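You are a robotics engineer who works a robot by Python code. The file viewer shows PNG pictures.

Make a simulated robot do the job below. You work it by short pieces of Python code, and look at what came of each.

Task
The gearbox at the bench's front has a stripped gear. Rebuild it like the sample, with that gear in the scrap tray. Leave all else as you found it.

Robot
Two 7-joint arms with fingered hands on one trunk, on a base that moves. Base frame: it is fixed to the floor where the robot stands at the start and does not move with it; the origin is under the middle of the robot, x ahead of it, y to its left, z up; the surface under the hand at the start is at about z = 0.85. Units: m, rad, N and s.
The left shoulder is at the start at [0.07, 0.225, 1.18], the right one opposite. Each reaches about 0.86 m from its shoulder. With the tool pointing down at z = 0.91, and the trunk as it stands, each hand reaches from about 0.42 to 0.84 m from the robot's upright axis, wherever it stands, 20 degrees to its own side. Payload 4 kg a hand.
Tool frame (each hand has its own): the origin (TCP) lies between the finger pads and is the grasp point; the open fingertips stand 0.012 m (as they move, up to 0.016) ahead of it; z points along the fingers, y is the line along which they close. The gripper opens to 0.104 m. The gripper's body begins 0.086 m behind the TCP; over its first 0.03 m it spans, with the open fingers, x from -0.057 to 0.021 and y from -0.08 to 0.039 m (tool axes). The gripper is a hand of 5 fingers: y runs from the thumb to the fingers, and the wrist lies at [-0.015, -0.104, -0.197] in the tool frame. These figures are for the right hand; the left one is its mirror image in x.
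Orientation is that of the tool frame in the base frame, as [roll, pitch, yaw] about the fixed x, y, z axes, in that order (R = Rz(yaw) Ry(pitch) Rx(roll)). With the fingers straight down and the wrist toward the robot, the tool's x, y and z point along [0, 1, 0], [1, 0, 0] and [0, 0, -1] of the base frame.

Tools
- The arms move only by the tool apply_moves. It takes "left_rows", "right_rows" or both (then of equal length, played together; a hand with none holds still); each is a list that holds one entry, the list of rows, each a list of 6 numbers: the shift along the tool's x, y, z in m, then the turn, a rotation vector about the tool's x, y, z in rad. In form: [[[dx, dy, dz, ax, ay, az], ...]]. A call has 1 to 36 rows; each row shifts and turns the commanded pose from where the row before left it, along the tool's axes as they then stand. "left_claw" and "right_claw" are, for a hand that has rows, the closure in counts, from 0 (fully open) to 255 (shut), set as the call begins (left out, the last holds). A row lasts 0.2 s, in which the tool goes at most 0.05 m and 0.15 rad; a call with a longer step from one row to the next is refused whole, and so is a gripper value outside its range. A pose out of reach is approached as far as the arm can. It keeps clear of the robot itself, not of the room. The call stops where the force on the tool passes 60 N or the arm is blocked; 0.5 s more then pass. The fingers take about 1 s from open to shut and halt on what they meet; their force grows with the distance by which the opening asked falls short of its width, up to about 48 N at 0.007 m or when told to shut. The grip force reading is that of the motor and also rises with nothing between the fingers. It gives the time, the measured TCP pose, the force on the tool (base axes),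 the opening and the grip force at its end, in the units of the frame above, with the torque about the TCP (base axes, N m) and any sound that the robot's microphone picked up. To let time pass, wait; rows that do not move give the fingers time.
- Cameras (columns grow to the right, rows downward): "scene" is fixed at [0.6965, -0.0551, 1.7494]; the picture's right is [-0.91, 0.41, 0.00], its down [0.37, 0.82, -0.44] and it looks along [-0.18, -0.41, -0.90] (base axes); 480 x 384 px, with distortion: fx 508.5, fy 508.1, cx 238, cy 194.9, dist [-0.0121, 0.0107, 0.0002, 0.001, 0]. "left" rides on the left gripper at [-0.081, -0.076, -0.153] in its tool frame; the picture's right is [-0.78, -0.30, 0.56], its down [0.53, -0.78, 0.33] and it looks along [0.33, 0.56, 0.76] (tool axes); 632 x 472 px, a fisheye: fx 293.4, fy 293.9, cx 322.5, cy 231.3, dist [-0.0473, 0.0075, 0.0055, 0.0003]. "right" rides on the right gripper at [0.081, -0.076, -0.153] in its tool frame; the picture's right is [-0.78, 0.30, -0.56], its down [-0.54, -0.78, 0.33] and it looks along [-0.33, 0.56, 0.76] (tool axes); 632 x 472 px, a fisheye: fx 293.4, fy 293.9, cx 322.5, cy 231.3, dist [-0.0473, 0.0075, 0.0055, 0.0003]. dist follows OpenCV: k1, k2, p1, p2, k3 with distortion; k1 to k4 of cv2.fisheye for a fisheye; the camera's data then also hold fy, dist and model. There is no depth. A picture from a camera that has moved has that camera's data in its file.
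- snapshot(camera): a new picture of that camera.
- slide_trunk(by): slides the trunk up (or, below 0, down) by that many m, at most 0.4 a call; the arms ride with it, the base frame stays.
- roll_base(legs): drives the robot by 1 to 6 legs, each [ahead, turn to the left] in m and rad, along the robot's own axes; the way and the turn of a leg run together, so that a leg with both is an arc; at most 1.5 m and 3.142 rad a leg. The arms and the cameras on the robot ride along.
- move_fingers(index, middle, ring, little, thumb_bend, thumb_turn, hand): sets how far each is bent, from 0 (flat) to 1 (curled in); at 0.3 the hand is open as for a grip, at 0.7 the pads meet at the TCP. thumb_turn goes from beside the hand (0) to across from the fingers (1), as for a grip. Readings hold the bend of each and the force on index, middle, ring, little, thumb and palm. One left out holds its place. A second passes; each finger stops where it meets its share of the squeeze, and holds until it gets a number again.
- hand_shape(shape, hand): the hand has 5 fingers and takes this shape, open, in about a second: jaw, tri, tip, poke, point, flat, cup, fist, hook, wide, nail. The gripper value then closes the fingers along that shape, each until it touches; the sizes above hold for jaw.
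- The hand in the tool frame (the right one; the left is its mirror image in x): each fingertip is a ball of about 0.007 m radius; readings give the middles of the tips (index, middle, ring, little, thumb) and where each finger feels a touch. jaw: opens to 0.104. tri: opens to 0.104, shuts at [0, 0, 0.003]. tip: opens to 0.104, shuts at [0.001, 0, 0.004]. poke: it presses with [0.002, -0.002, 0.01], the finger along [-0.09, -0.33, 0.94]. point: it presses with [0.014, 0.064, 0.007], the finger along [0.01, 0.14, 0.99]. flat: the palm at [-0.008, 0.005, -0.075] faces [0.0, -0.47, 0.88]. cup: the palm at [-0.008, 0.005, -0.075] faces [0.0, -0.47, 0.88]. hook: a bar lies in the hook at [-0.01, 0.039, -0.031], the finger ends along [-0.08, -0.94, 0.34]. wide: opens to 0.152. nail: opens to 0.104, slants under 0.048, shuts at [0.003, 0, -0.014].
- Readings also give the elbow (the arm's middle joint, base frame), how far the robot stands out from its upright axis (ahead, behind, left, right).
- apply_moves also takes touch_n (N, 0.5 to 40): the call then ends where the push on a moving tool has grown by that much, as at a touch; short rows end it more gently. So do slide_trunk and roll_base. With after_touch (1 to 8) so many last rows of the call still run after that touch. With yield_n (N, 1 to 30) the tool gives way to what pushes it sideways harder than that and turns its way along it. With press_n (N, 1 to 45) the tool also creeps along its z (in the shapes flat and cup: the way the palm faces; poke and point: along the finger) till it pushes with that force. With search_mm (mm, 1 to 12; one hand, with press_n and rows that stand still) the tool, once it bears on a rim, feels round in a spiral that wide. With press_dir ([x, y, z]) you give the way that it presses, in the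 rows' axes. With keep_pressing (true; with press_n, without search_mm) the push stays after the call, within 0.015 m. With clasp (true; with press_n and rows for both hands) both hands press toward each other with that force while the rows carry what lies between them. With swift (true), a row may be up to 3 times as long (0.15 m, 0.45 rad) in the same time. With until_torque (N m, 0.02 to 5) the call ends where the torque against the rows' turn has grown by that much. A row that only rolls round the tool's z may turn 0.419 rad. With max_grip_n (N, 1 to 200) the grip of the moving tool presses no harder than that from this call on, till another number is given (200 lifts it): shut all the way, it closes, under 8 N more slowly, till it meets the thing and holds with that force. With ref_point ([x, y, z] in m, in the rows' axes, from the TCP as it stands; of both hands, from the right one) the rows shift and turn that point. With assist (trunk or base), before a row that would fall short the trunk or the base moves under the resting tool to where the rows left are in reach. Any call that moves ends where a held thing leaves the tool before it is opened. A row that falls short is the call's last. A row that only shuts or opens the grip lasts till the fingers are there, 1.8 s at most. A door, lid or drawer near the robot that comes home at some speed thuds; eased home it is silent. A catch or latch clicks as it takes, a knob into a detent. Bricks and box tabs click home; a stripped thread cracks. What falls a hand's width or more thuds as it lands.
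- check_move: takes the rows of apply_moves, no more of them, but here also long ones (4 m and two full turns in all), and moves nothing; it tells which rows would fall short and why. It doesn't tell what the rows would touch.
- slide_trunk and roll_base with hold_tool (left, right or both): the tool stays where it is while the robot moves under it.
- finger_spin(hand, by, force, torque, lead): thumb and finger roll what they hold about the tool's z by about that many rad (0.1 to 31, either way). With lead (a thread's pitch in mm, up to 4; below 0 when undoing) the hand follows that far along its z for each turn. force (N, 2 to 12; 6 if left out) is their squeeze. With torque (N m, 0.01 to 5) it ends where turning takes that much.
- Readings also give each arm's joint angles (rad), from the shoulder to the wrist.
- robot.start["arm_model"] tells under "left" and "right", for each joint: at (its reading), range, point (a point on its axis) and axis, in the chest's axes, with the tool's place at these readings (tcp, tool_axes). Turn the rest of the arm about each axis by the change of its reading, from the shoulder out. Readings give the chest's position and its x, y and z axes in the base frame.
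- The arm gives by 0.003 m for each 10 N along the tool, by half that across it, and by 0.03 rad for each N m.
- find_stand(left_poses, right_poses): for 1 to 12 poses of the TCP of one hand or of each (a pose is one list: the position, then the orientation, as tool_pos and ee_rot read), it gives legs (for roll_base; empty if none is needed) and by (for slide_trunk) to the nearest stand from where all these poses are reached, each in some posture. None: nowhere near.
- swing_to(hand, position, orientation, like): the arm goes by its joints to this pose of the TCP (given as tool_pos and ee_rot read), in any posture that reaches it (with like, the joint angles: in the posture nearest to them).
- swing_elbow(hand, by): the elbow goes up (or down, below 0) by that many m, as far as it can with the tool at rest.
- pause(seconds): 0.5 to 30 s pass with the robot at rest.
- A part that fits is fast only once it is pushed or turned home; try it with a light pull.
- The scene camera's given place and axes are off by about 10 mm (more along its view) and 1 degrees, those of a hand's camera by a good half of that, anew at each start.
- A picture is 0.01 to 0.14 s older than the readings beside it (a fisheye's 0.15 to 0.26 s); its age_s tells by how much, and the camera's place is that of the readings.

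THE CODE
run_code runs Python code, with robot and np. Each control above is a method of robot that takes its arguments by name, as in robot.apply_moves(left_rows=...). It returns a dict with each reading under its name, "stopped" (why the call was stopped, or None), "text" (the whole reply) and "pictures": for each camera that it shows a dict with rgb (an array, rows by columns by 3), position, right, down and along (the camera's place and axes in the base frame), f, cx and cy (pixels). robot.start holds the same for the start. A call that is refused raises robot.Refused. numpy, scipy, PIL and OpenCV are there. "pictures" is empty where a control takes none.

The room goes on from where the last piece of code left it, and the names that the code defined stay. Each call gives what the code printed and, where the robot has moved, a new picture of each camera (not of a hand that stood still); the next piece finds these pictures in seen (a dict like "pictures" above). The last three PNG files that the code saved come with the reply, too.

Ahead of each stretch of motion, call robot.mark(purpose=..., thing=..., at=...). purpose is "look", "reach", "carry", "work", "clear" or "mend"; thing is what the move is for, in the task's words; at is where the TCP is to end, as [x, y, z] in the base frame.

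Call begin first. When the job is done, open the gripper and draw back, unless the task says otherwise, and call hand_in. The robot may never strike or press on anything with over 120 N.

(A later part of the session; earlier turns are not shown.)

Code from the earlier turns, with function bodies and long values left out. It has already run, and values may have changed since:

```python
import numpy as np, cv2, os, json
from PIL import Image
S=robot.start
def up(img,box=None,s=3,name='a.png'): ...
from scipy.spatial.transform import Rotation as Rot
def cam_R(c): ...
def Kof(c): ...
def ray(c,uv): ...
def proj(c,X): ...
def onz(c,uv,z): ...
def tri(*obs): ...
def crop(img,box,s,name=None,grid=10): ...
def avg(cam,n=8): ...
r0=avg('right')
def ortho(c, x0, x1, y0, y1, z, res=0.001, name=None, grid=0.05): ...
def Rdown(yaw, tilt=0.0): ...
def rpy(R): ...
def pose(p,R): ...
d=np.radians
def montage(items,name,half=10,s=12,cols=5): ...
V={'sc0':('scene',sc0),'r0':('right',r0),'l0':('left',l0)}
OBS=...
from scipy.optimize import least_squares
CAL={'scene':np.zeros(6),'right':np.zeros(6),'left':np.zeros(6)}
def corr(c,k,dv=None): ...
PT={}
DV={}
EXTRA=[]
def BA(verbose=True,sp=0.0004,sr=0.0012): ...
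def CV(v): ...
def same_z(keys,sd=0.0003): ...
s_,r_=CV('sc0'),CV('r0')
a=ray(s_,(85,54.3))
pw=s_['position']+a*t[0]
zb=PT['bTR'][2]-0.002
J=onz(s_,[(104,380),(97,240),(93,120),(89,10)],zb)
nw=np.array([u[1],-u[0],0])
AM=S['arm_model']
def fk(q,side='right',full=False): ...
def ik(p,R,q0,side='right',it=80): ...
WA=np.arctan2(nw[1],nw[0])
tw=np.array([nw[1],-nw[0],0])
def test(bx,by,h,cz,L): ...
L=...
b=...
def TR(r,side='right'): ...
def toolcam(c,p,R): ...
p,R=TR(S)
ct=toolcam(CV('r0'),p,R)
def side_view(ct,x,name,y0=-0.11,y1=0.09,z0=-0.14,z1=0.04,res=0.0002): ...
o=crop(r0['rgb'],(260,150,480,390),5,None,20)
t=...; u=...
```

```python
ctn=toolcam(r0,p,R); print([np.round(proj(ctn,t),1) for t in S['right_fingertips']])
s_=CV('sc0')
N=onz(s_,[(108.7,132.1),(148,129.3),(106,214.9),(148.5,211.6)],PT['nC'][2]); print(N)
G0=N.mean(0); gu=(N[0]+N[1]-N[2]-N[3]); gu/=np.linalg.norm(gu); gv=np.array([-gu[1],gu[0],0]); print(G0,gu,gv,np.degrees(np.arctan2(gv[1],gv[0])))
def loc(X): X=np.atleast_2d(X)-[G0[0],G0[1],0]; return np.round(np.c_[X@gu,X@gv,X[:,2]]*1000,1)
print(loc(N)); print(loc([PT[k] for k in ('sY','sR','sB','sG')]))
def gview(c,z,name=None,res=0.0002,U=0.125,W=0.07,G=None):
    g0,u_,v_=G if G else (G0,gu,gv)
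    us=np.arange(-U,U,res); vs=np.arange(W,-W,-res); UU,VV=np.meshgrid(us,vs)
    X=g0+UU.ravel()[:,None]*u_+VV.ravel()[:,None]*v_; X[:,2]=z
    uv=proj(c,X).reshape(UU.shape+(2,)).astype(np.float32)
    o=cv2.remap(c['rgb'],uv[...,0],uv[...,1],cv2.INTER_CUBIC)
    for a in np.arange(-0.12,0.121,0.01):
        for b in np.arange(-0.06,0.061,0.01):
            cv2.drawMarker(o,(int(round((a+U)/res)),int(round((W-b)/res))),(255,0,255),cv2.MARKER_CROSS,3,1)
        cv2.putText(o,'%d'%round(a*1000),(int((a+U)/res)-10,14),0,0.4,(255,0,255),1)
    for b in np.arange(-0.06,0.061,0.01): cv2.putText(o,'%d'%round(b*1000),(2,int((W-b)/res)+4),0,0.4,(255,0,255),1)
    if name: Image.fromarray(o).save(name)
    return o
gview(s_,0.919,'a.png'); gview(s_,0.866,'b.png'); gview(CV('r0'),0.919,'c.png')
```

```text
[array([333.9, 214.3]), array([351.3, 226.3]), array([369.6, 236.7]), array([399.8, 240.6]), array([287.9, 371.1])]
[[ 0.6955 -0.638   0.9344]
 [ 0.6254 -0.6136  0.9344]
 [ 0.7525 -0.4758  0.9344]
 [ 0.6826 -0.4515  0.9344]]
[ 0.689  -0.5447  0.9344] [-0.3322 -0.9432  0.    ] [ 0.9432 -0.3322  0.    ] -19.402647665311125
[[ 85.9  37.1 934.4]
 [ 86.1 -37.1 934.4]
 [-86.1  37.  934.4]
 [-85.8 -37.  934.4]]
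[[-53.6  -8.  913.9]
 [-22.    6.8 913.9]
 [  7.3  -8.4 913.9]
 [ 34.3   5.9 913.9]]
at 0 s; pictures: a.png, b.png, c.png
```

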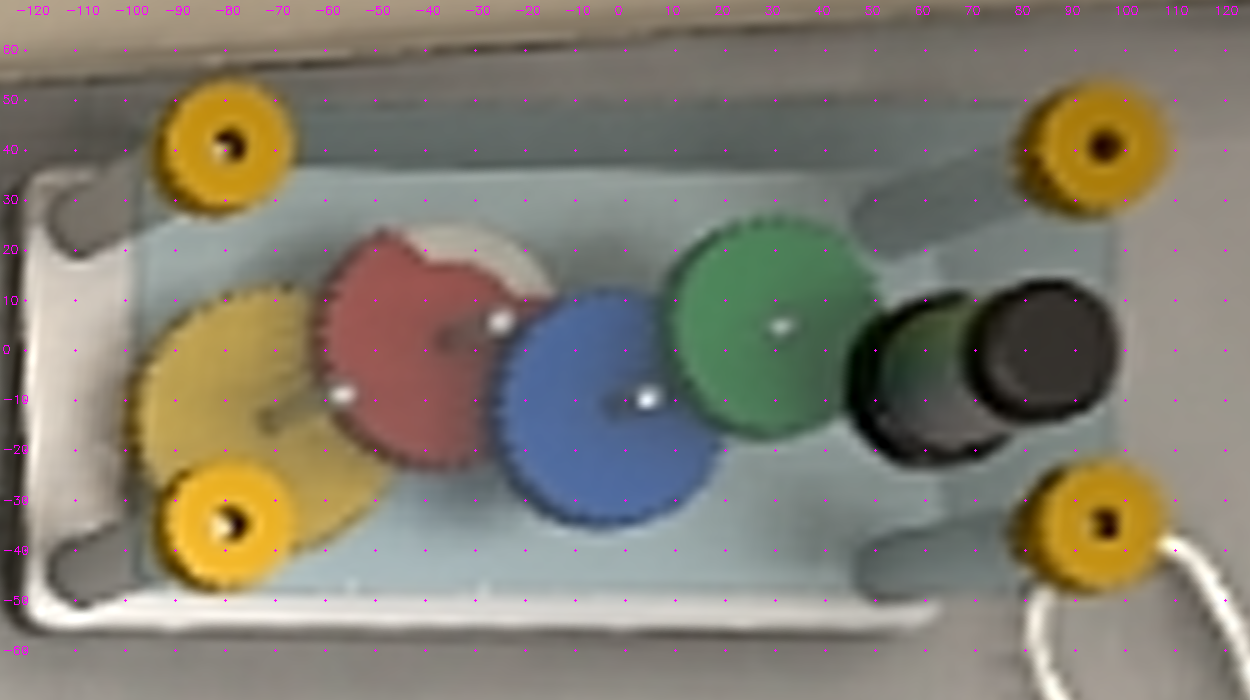

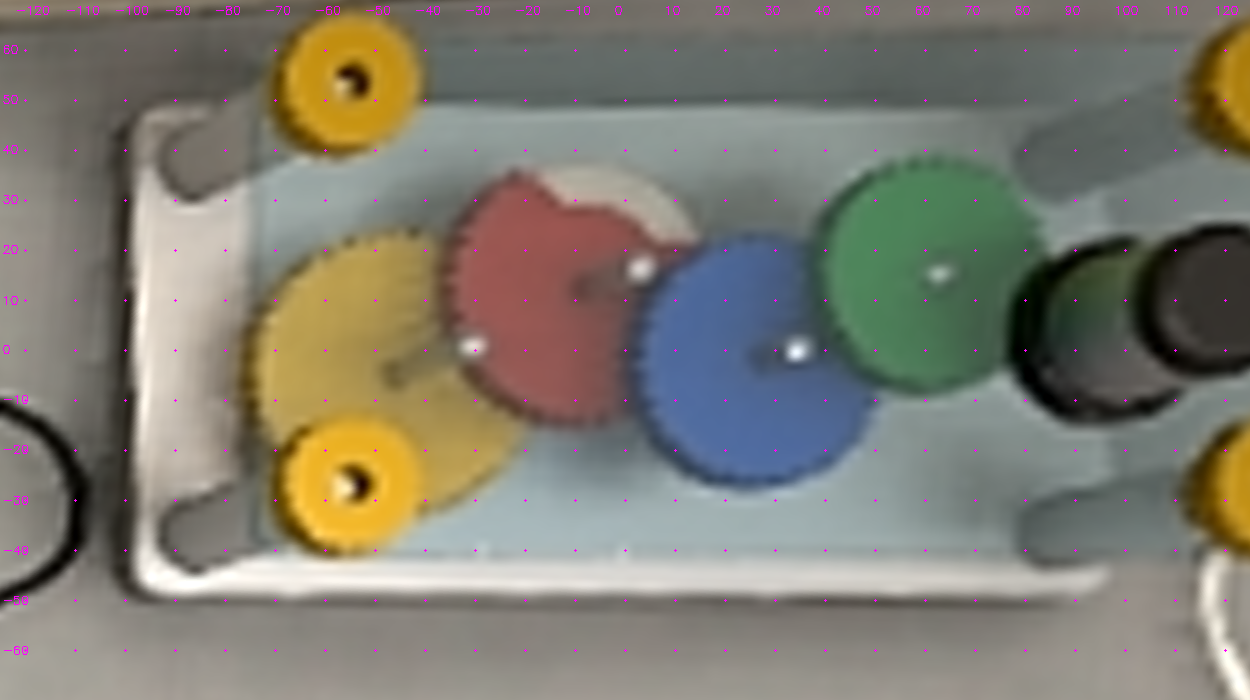

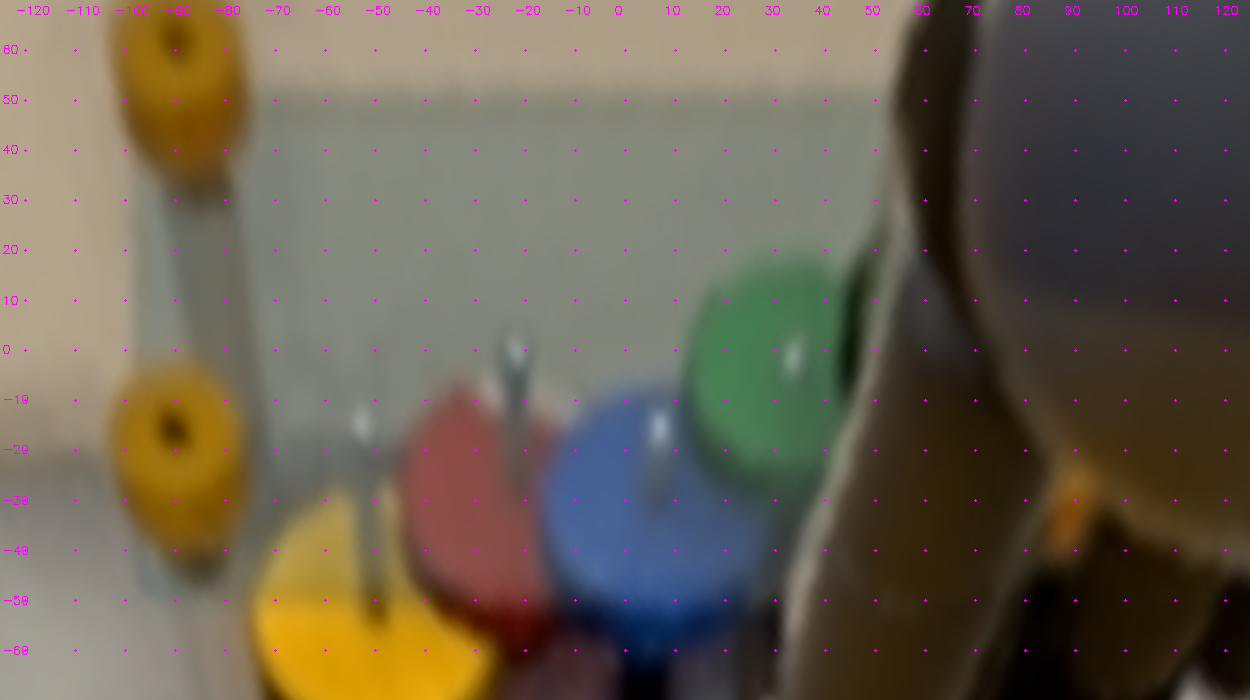

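```python
from scipy.spatial.transform import Slerp
LAST={'r':S}
CMD={'right':TR(S,'right'),'left':TR(S,'left')}
def path_rows(p0,R0,wps,step=0.03,rstep=0.11,round_=0.02,ease=True,nmin=1):
    Ps=[np.array(p0,float)]+[np.array(w[0],float) for w in wps]; Rs=[R0]+[w[1] for w in wps]
    cost=[max(np.linalg.norm(Ps[i+1]-Ps[i])/step,Rot.from_matrix(Rs[i].T@Rs[i+1]).magnitude()/rstep,1e-6) for i in range(len(wps))]
    T=np.r_[0,np.cumsum(cost)]; sl=Slerp(T,Rot.from_matrix(np.array(Rs)))
    n=max(nmin,int(np.ceil(T[-1]*(1.25 if ease and T[-1]>2 else 1)-1e-9)))
    s=np.arange(1,n+1)/n
    if ease and T[-1]>2: s=s-0.25*np.sin(2*np.pi*s)/(2*np.pi)*1.0
    ts=np.clip(s*T[-1],0,T[-1]); Pa=np.array(Ps)
    def at(t): return np.array([np.interp(t,T,Pa[:,k]) for k in range(3)])
    rows=[];p=Ps[0];R=R0
    for t in ts:
        w=min(round_/step,t,T[-1]-t)
        q=np.mean([at(t+w*k) for k in np.linspace(-1,1,7)],0)
        Q=sl([t]).as_matrix()[0]
        rows.append([float(v) for v in np.r_[R.T@(q-p),Rot.from_matrix(R.T@Q).as_rotvec()]]); p,R=q,Q
    return rows
def integ(p,R,rows):
    for w in rows:
        p=p+R@np.array(w[:3]); R=R@Rot.from_rotvec(w[3:]).as_matrix()
    return p,R
def rep(r,side='right'):
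    p,R=TR(r,side); pc,Rc=CMD[side]
    print('t=%.1f'%r['clock'],'stop:',r['stopped'],'| p',p,'yaw %.1f'%np.degrees(np.arctan2(R[1,1],R[0,1])),'err',np.round((p-pc)*1000,1),np.round(np.degrees(Rot.from_matrix(R@Rc.T).as_rotvec()),2),'F',r[side+'_wrist_force'],'T',r[side+'_ft_torque'],'gap',r[side+'_finger_gap'],'ff',r[side+'_finger forces'])
def play(rows,side='right',claw=None,quiet=False,**kw):
    a={side+'_rows':[rows]}
    if claw is not None: a[side+'_claw']=int(claw)
    r=robot.apply_moves(**a,**kw); LAST['r']=r
    if r['stopped'] or 'press_n' in kw or 'yield_n' in kw: CMD[side]=TR(r,side)
    else: CMD[side]=integ(*CMD[side],rows)
    if not quiet: rep(r,side)
    return r
def go(wps,side='right',claw=None,step=0.03,rstep=0.11,round_=0.02,ease=True,hold=0,nmin=1,**kw):
    rows=path_rows(*CMD[side],wps,step,rstep,round_,ease,nmin)+[[0.]*6]*hold
    assert len(rows)<=36,len(rows)
    return play(rows,side,claw,**kw)
def chk(wps,side='right',**kw):
    rows=path_rows(*CMD[side],wps,**kw)
    print(len(rows),robot.check_move(**{side+'_rows':[rows]})['text'])
TP={}
def shot(name,cam='right',n=6):
    r=robot.snapshot(camera=cam); c=avg(cam,n); V[name]=(cam,c); OBS.setdefault(name,{})
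    if cam!='scene': TP[name]=(TR(LAST['r'],cam),LAST['r'][cam+'_fingertips'])
    return c
TP['r0']=(TR(S,'right'),S['right_fingertips']); TP['l0']=(TR(S,'left'),S['left_fingertips'])
GY=np.arctan2(gv[1],gv[0])
w1=(np.r_[(G0-0.10*gv-0.02*gu)[:2],1.02],Rdown(GY))
w2=(np.r_[(G0-0.004*gv-0.02*gu)[:2],0.97],Rdown(GY))
w3=(np.r_[(G0-0.002*gv-0.02*gu)[:2],0.915],Rdown(GY))
chk([w1,w2,w3])
robot.mark(purpose='reach',thing='gearbox',at=[float(v) for v in w1[0]])
r=go([w1]); print(r['text'])
c=shot('r1'); shot('sc1','scene')
up(c['rgb'],None,2.5,'a.png'); up(V['sc1'][1]['rgb'],None,3,'b.png')
```

```text
16 every row is in reach
right fingertips at the last pose, as now bent (base frame): [[0.75, -0.54, 0.913], [0.745, -0.556, 0.912], [0.739, -0.572, 0.916], [0.733, -0.586, 0.935], [0.637, -0.506, 0.914]]
t=2.7 stop: None | p [ 0.6026 -0.4924  1.0224] yaw -19.2 err [1.3 0.2 2.4] [-0.28  0.06  0.22] F [-0.6, -0.3, 0.5] T [0.01, 0.01, 0.02] gap 0.1035 ff [0.1, 0.1, 0.0, 0.0, 0.0, 0.1]
clock: 2.7
left_tool_pos: [0.6029, -0.1, 1.0476]
left_ee_rot: [-3.141, -0.002, 1.569]
left_wrist_force: [0.0, -0.3, -0.3]
left_ft_torque: [0.02, 0.0, -0.01]
left_finger_gap: 0.1035
left_gripper_force: 0.0
left_shape: jaw
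left_bend: [0.3, 0.3, 0.3, 0.3, 0.3, 0.97]
left_finger forces: [0.0, 0.0, 0.0, 0.1, 0.0, 0.1]
left_fingertips: [[-0.0064, 0.0589, 0.003], [0.0109, 0.0589, 0.0038], [0.0279, 0.0599, 0.0002], [0.0432, 0.0573, -0.0193], [-0.0003, -0.058, 0.0022]]
left_joint angles: [1.714, 0.014, -1.566, 1.312, -2.058, 1.445, -1.813]
left_elbow: [0.3981, 0.2073, 1.2283]
right_tool_pos: [0.6026, -0.4924, 1.0224]
right_ee_rot: [3.141, 0.005, 1.236]
right_wrist_force: [-0.6, -0.3, 0.5]
right_ft_torque: [0.01, 0.01, 0.02]
right_finger_gap: 0.1035
right_gripper_force: 0.1
right_shape: jaw
right_bend: [0.3, 0.3, 0.3, 0.3, 0.3, 0.97]
right_finger forces: [0.1, 0.1, 0.0, 0.0, 0.0, 0.1]
right_fingertips: [[0.0061, 0.0585, 0.0037], [-0.0114, 0.0591, 0.0038], [-0.0282, 0.0588, 0.0004], [-0.0433, 0.0572, -0.019], [-0.0005, -0.059, 0.0022]]
right_joint angles: [-0.686, 2.159, 0.356, 1.497, 1.621, -0.689, 0.749]
right_elbow: [0.2057, -0.4962, 1.315]
right joints allow a turn about the tool's z of: [1.745, -1.396]
trunk travel left (down, up): [-0.675, 0.265]
robot x, y, heading: [-0.0, 0.0011, -0.003]
stands out: [0.679, 0.27, 0.308, 0.568]
chest position: [-0.0003, -0.0018, 1.1806]
chest axes: [[1.0, 0.0001, 0.0003], [-0.0001, 1.0, 0.0004], [-0.0003, -0.0004, 1.0]]
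at 3 s; pictures: scene, right, a.png, b.png
```

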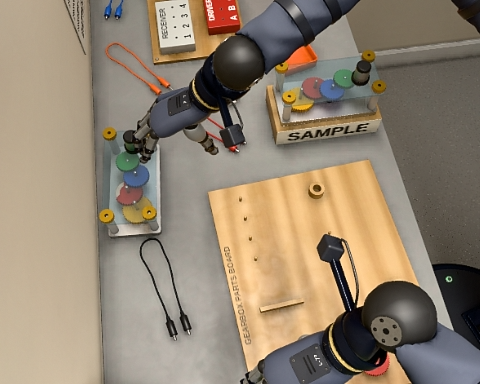

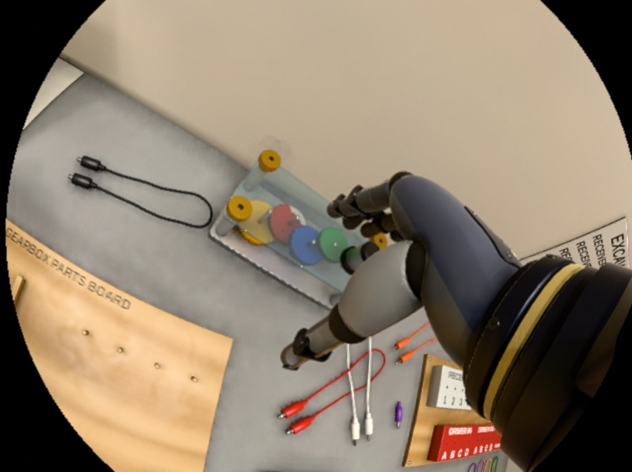

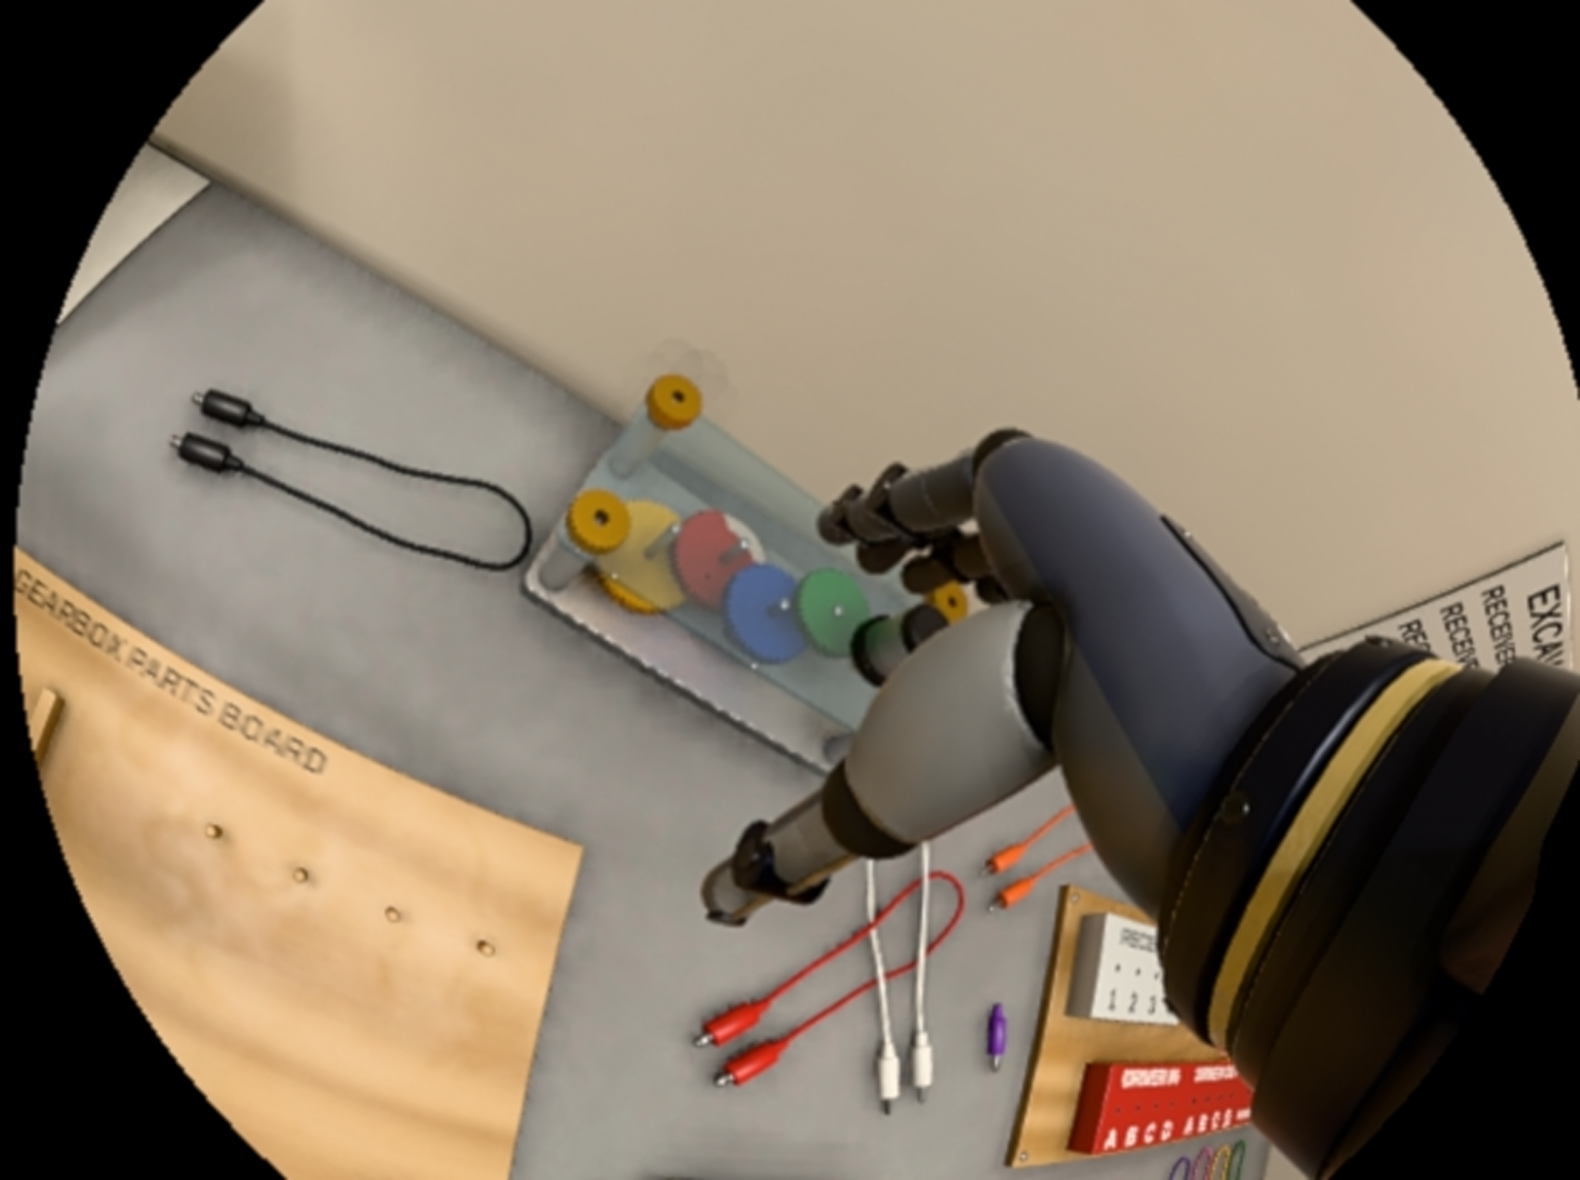

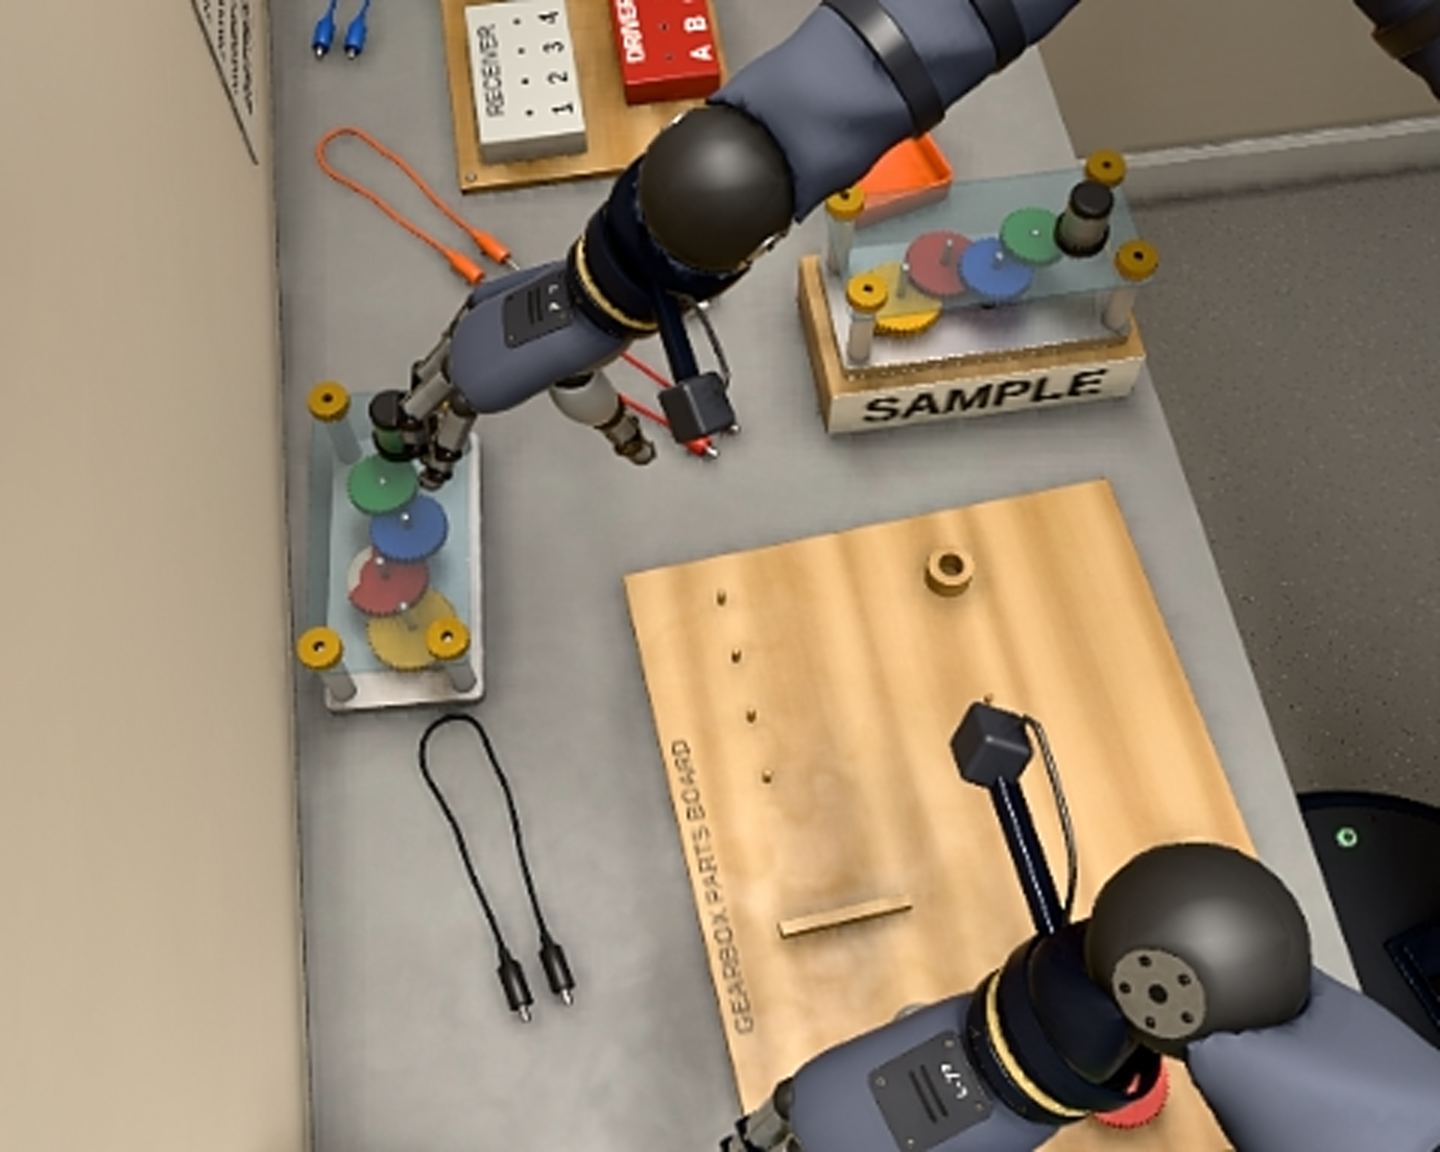

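```python
PT['nA']=N[0]; PT['nB']=N[1]
def pred(v,keys,name,half=8,s=14,cols=6,extra={}):
    c=CV(v); it=[]
    for k in keys:
        u=OBS[v].get(k)
        if u is None: u=np.round(proj(c,PT[k]),1)
        it.append((k,c,u))
    for k,u in extra.items(): it.append((k,c,u))
    montage(it,name,half,s,cols); return {k:tuple(map(float,u)) for k,_,u in it}
g=pred('r1',['nA','nC','nD','sY','sR','sB','sG','bTR','plug1','plug2'],'a.png',extra={'p1':(85.3,332.5),'p2':(120.3,349.7),'p3':(157.5,365.5),'p4':(194.5,378.5),'scr1':(429.7,359.3),'scr2':(409.5,462),'rp1':(279,416.5),'rp2':(287,432.5),'ti':(334,209.5),'tm':(350.5,221),'tr':(368,229),'tt':(289,359)})
g0=pred('r0',[],'b.png',extra={'p1':(192,152),'p2':(212,171),'p3':(232.5,192),'p4':(254,214),'scr2':(395.5,404),'rp1':(300.5,279.5),'rp2':(302,297),'snut':(381,385.4),'ssY':(325.3,388.7),'ssR':(320,421.3),'ssB':(293,438),'ssG':(289.3,466.3),'g3':(122.5,233)})
shot('sc1','scene')
gs=pred('sc1',[],'c.png',extra={'p1':(255.3,257.5),'p2':(250,237),'p3':(245,217),'p4':(240,197.5),'scr1':(156.5,58.5),'scr2':(244,48),'rp1':(238.5,151.5),'rp2':(245.5,143.5),'snut':(281.5,65.5),'ssY':(301,88),'ssR':(316,80.5),'ssB':(332.5,84),'ssG':(344.7,77),'g3':(329,231.5),'nA':(108.7,132.1)})
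```

```text
at 3 s; pictures: a.png, b.png, c.png
```

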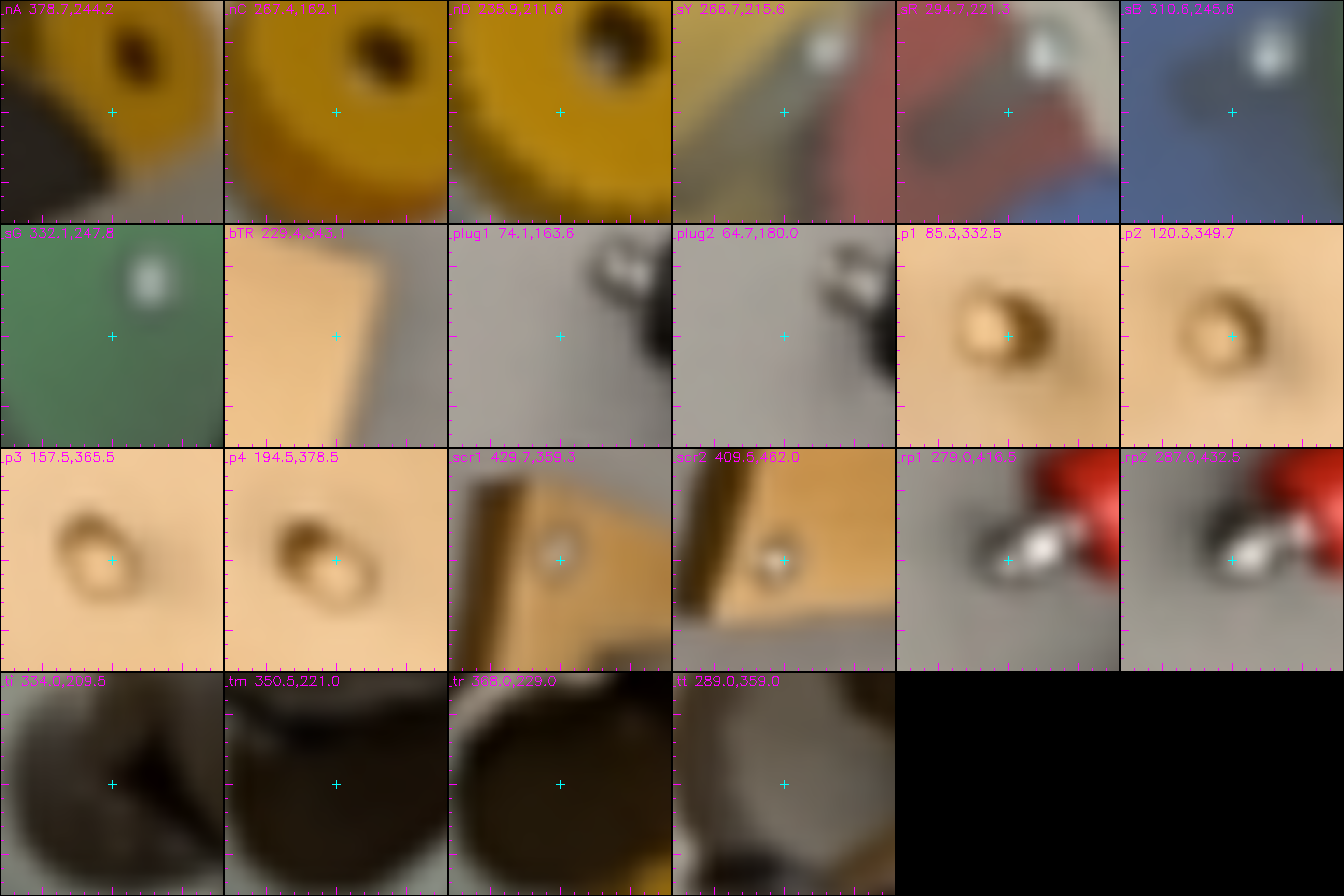

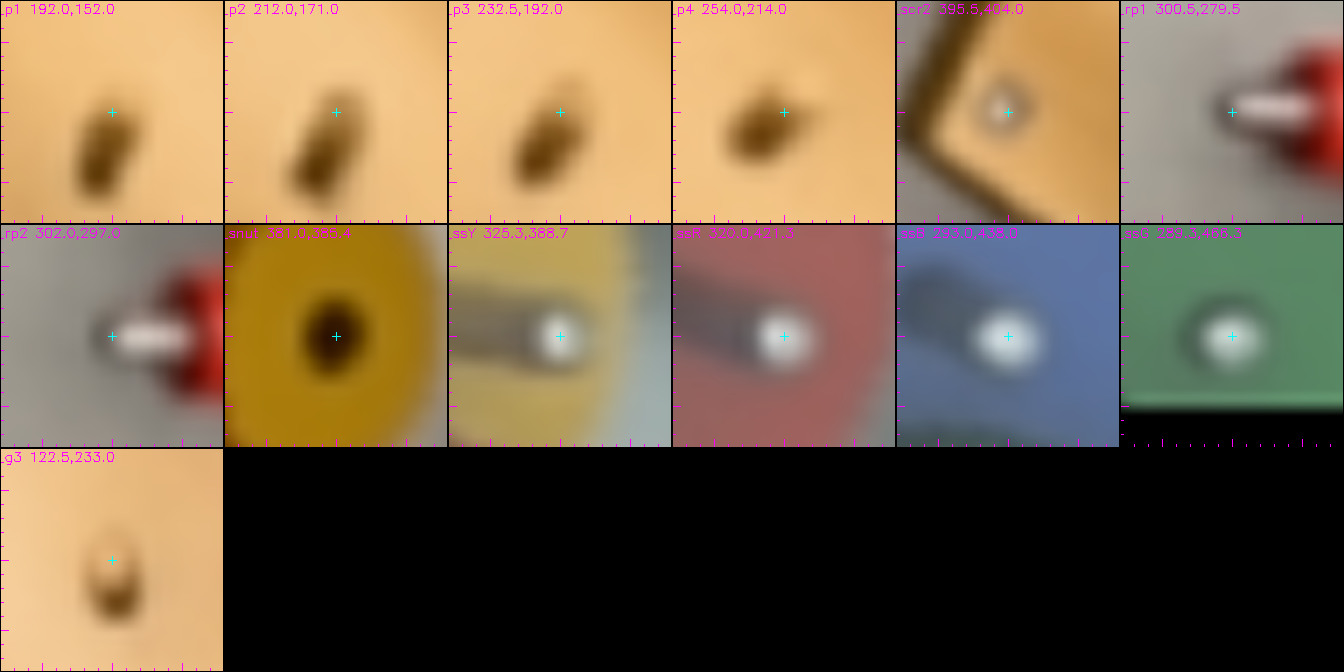

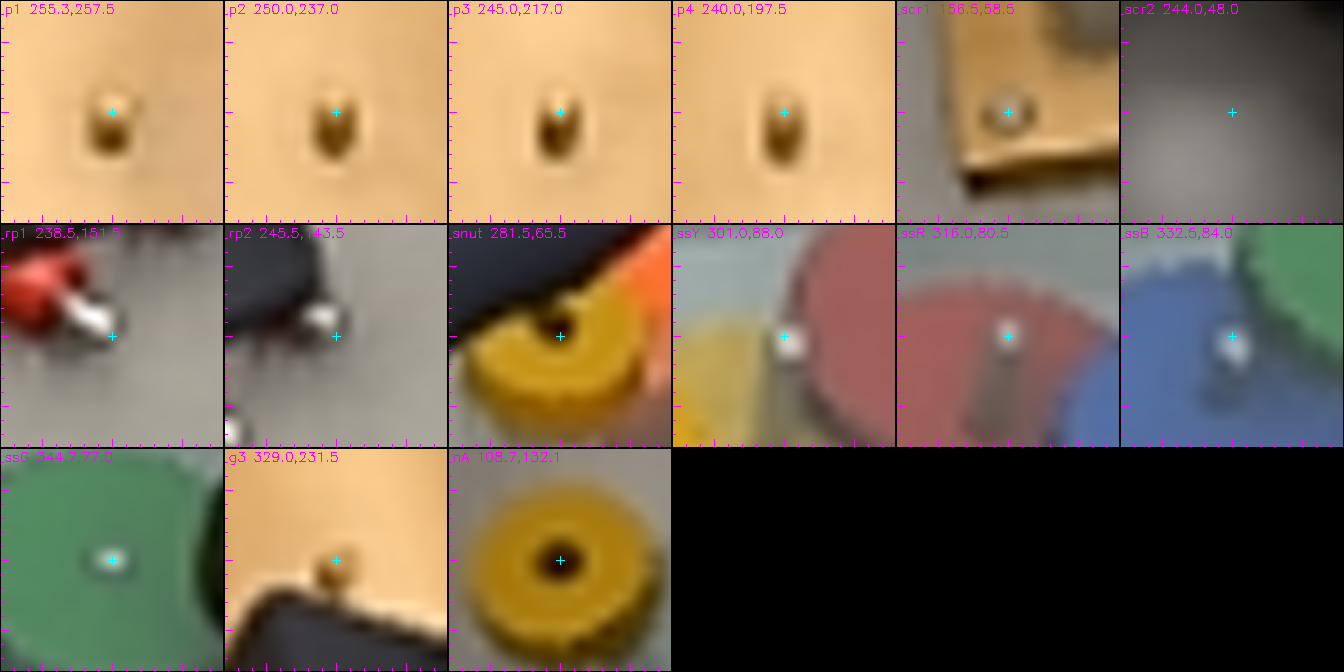

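```python
def add(v,g,offs):
    for k,o in offs.items(): OBS[v][k]=(g[k][0]+o[0],g[k][1]+o[1])
add('r1',g,{'nA':(1.64,-3.86),'nC':(3.3,-3.8),'nD':(4.07,-4.8),'sY':(3,-4.5),'sR':(2.5,-4.2),'sB':(2.7,-4.15),'sG':(2.7,-3.85),'bTR':(3.7,-5.1),'plug1':(2.2,-5.2),'plug2':(2.7,-4.6),'p1':(-1.65,-.55),'p2':(-1.05,.1),'p3':(-.5,.7),'p4':(.3,1.2),'scr1':(-.15,-.65),'scr2':(-.55,0)})
add('r0',g0,{'p1':(.3,-.5),'p2':(.4,-.4),'p3':(.55,-.7),'p4':(1,-1.1),'scr2':(-.35,-.2),'snut':(-.1,.1),'ssY':(0,.1),'ssR':(.05,.2),'ssB':(0,.2),'ssG':(0,.15),'g3':(0,0)})
add('sc0',gs,{'p1':(0,-.5),'p2':(0,-.5),'p3':(0,-.5),'p4':(0,-.7),'scr1':(0,.1),'snut':(-.3,-.6),'ssY':(.4,.5),'ssR':(0,0),'ssB':(0,.6),'ssG':(-.1,-.1),'nA':(0,.1),'g3':(0,-.3)})
OBS['sc0']['scr2']=(244,48.2)
BA()
ct=toolcam(CV('r1'),*TP['r1'][0]); print(ct['position'],[np.round(proj(ct,t),1) for t in TP['r1'][1]])
g_=np.clip(255*(V['r1'][1]['rgb']/255.)**0.55,0,255).astype(np.uint8)
o=crop(g_,(270,170,410,385),6,None,10)
for t in TP['r1'][1]:
    u=proj(ct,t); cv2.circle(o,(int((u[0]-270+.5)*6),int((u[1]-170+.5)*6)),int(6*0.007*293/np.linalg.norm(t-ct['position'])),(0,255,0),1)
Image.fromarray(o).save('b.png')
```

```text
cost 28.353478912671527 n 82
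scene [ 0.0036  0.0021 -0.0062  0.0001  0.0012  0.0042] sd [0.0042 0.0038 0.0051 0.0037 0.0035 0.0036]
right [-0.0021  0.0075 -0.0076  0.0018  0.0144  0.0064] sd [0.0029 0.0029 0.0031 0.0029 0.0034 0.0034]
left [ 0.0025 -0.0063  0.0025  0.003   0.0047 -0.0063] sd [0.0034 0.0033 0.0031 0.0042 0.005  0.0039]
nC [ 0.7556 -0.483   0.931 ] [2.8 2.7 3.7]
nD [ 0.6843 -0.4573  0.9309] [2.7 2.7 3.7]
sY [ 0.7013 -0.4985  0.9101] [2.7 2.6 3.8]
sR [ 0.7045 -0.534   0.9102] [2.7 2.6 3.8]
sB [ 0.6797 -0.557   0.9102] [2.6 2.5 3.8]
sG [ 0.6841 -0.5881  0.9102] [2.5 2.5 3.8]
bTR [ 0.5628 -0.488   0.8546] [2.6 2.6 3.8]
bBR [ 0.2329 -0.4198  0.8546] [2.9 2.9 3.8]
ring [ 0.3689 -0.3978  0.8747] [2.8 2.8 3.9]
r1a [ 0.5713 -0.2321  0.8646] [3.1 3.4 3.7]
r1b [ 0.4943 -0.2146  0.8661] [3.1 3.4 3.7]
plug1 [ 0.7255 -0.247   0.8537] [3.3 3.5 3.7]
plug2 [ 0.7004 -0.2453  0.8543] [3.3 3.5 3.7]
p1 [ 0.537  -0.3209  0.8675] [2.9 3.1 3.7]
p2 [ 0.5287 -0.3617  0.8685] [2.8 2.9 3.7]
p3 [ 0.5199 -0.4027  0.8684] [2.7 2.8 3.8]
p4 [ 0.5113 -0.444   0.8678] [2.6 2.7 3.8]
scr1 [ 0.535  -0.8483  0.8564] [2.3 4.6 5.3]
snut [ 0.3421 -0.6214  0.9808] [2.3 2.5 3.9]
ssY [ 0.3231 -0.5681  0.9594] [2.4 2.5 4. ]
ssR [ 0.2878 -0.5739  0.9598] [2.5 2.7 4.2]
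ssB [ 0.2636 -0.5506  0.9597] [2.6 2.8 4.3]
ssG [ 0.232  -0.558   0.9587] [2.7 3.1 4.8]
nA [ 0.6966 -0.6481  0.9309] [2.5 2.6 3.7]
g3 [ 0.3873 -0.3106  0.8636] [2.9 3.1 3.8]
scr2 [ 0.3415 -0.7919  0.8578] [2.3 2.6 4.5]
bTL [ 0.6498 -0.0722  0.8547] [3.7 4.3 3.8]
spare [ 0.4367 -0.077   0.8714] [3.5 4.  3.7]
g1 [ 0.4209 -0.1548  0.8616] [3.3 3.7 3.7]
g2 [ 0.4041 -0.2321  0.861 ] [3.1 3.4 3.7]
{'r0': {'plug1': [-0.1, -1.0], 'plug2': [-0.1, -1.0]}}
[ 0.0799 -0.0867 -0.1555] [array([333.6, 206. ]), array([350.4, 217.9]), array([368.2, 228. ]), array([397.7, 231.3]), array([291.1, 356.9])]
at 3 s; pictures: b.png
```

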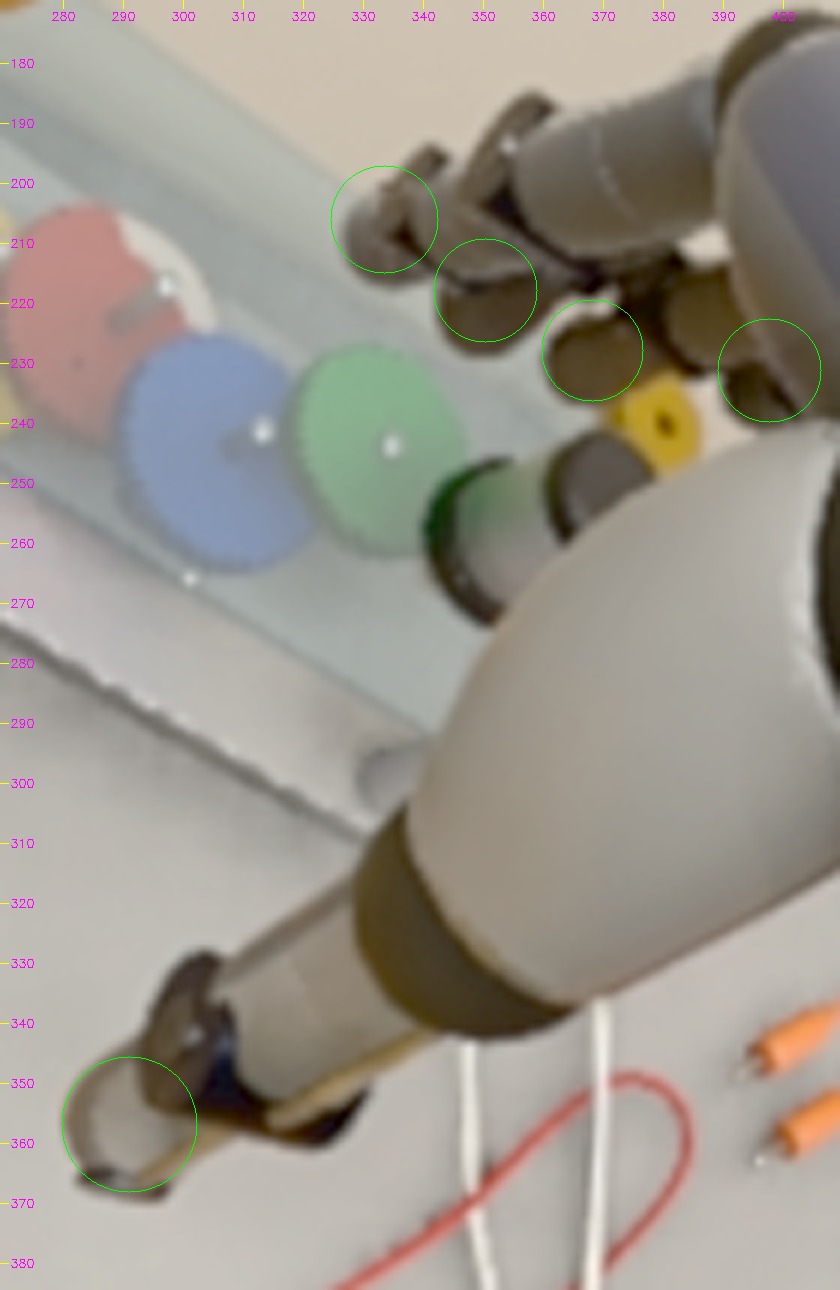

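```python
TIPOBS=[('r1',0,(334.4,209.3)),('r1',1,(350.4,220.8)),('r1',2,(368,229.3)),('r1',4,(290.7,356.7))]
def tipres(P,cal):
    out=[]
    for v,i,uv in TIPOBS:
        ct=toolcam(corr(V[v][1],cal[V[v][0]]),*TP[v][0]); out.append((proj(ct,TP[v][1][i])-uv)/1.2)
    return np.concatenate(out)
EXTRA.append(tipres); EXTRA.append(same_z(['p1','p2','p3','p4'])); EXTRA.append(same_z(['g1','g2','g3']))
BA()
def setG():
    global G0,gu,gv,GY,N
    s_=CV('sc0')
    N=onz(s_,[(108.7,132.2),(148,129.3),(106,214.9),(148.5,211.6)],PT['nC'][2])
    G0=N.mean(0); gu=(N[0]+N[1]-N[2]-N[3]); gu/=np.linalg.norm(gu); gv=np.array([-gu[1],gu[0],0]); GY=np.arctan2(gv[1],gv[0])
    print(G0,np.degrees(GY),loc(N))
setG()
zl=PT['nC'][2]-0.014
a=gview(CV('r1'),zl); b=gview(CV('sc0'),zl); Image.fromarray(a).save('a.png'); Image.fromarray(b).save('b.png')
crop(V['r1'][1]['rgb'],(200,140,390,320),7,'c.png')
s_,r_=CV('sc0'),CV('r0')
a=ray(s_,(85,54.3)); b=ray(r_,(600.7,203))
t=np.linalg.solve(np.c_[a[:2],-b[:2]],(r_['position']-s_['position'])[:2]); pw=s_['position']+a*t[0]
J=onz(s_,[(104,380),(97,240),(93,120),(89,10)],PT['bTR'][2]-0.002)
u=(J[0]-J[-1]); u/=np.linalg.norm(u); nw=np.array([u[1],-u[0],0]); print(nw,J@nw,pw@nw,N@nw,G0@nw)
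```

```text
cost 31.930958285902335 n 97
scene [ 0.0047  0.0026 -0.01    0.      0.0009  0.0034] sd [0.0035 0.0032 0.0032 0.0034 0.0035 0.0029]
right [-0.0021  0.0063 -0.0103  0.0024  0.0136  0.0058] sd [0.0008 0.0008 0.0016 0.0027 0.003  0.0029]
left [-0.0001 -0.0063  0.0007  0.001   0.0034 -0.0064] sd [0.0019 0.0019 0.0018 0.0037 0.0045 0.0037]
nC [ 0.756  -0.4811  0.9329] [1.5 1.3 1.6]
nD [ 0.6845 -0.4555  0.9328] [1.3 1.2 1.6]
sY [ 0.7016 -0.4967  0.912 ] [1.3 1.2 1.7]
sR [ 0.7049 -0.5322  0.912 ] [1.3 1.3 1.7]
sB [ 0.68   -0.5553  0.912 ] [1.2 1.3 1.7]
sG [ 0.6845 -0.5865  0.912 ] [1.3 1.4 1.7]
bTR [ 0.5629 -0.4863  0.8563] [1.1 1.2 1.8]
bBR [ 0.2323 -0.4183  0.8564] [1.4 1.3 1.8]
ring [ 0.3685 -0.3961  0.8764] [1.1 1.1 2. ]
r1a [ 0.5711 -0.2301  0.8665] [1.4 1.4 1.8]
r1b [ 0.4939 -0.2127  0.8682] [1.4 1.5 1.8]
plug1 [ 0.7256 -0.2448  0.8555] [1.7 1.5 1.9]
plug2 [ 0.7005 -0.2431  0.8562] [1.6 1.5 1.9]
p1 [ 0.5368 -0.319   0.8698] [1.2 1.2 1.6]
p2 [ 0.5287 -0.3599  0.8699] [1.2 1.2 1.6]
p3 [ 0.5199 -0.4009  0.8699] [1.1 1.1 1.6]
p4 [ 0.5112 -0.4422  0.8698] [1.1 1.1 1.6]
scr1 [ 0.5353 -0.8473  0.858 ] [1.5 4.3 3.8]
snut [ 0.3419 -0.6202  0.9827] [1.  1.6 2. ]
ssY [ 0.3228 -0.5668  0.9612] [1.  1.5 2.1]
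ssR [ 0.2875 -0.5727  0.9616] [1.1 1.8 2.5]
ssB [ 0.2632 -0.5494  0.9614] [1.2 1.9 2.8]
ssG [ 0.2315 -0.5569  0.9604] [1.5 2.4 3.4]
nA [ 0.697  -0.6464  0.9328] [1.3 1.7 1.6]
g3 [ 0.3871 -0.3086  0.8641] [1.2 1.3 1.8]
scr2 [ 0.3415 -0.791   0.8594] [1.3 2.2 2.5]
bTL [ 0.6496 -0.0696  0.8565] [2.1 2.  1.8]
spare [ 0.436  -0.075   0.8738] [1.7 1.9 2. ]
g1 [ 0.4203 -0.153   0.864 ] [1.5 1.7 1.8]
g2 [ 0.4035 -0.2305  0.8639] [1.4 1.5 1.8]
{'r0': {'plug1': [-0.1, -0.9], 'plug2': [-0.1, -1.0]}}
[ 0.6908 -0.5511  0.9329] -19.63247540764385 [[ 87.8  37.9 932.9]
 [ 88.  -37.9 932.9]
 [-87.9  37.7 932.9]
 [-87.9 -37.7 932.9]]
[ 0.9642 -0.2651  0.    ] [0.8901 0.8921 0.8906 0.8901] 0.8918639815107413 [0.8434 0.7678 0.8563 0.781 ] 0.8121505762939822
at 3 s; pictures: a.png, b.png, c.png
```

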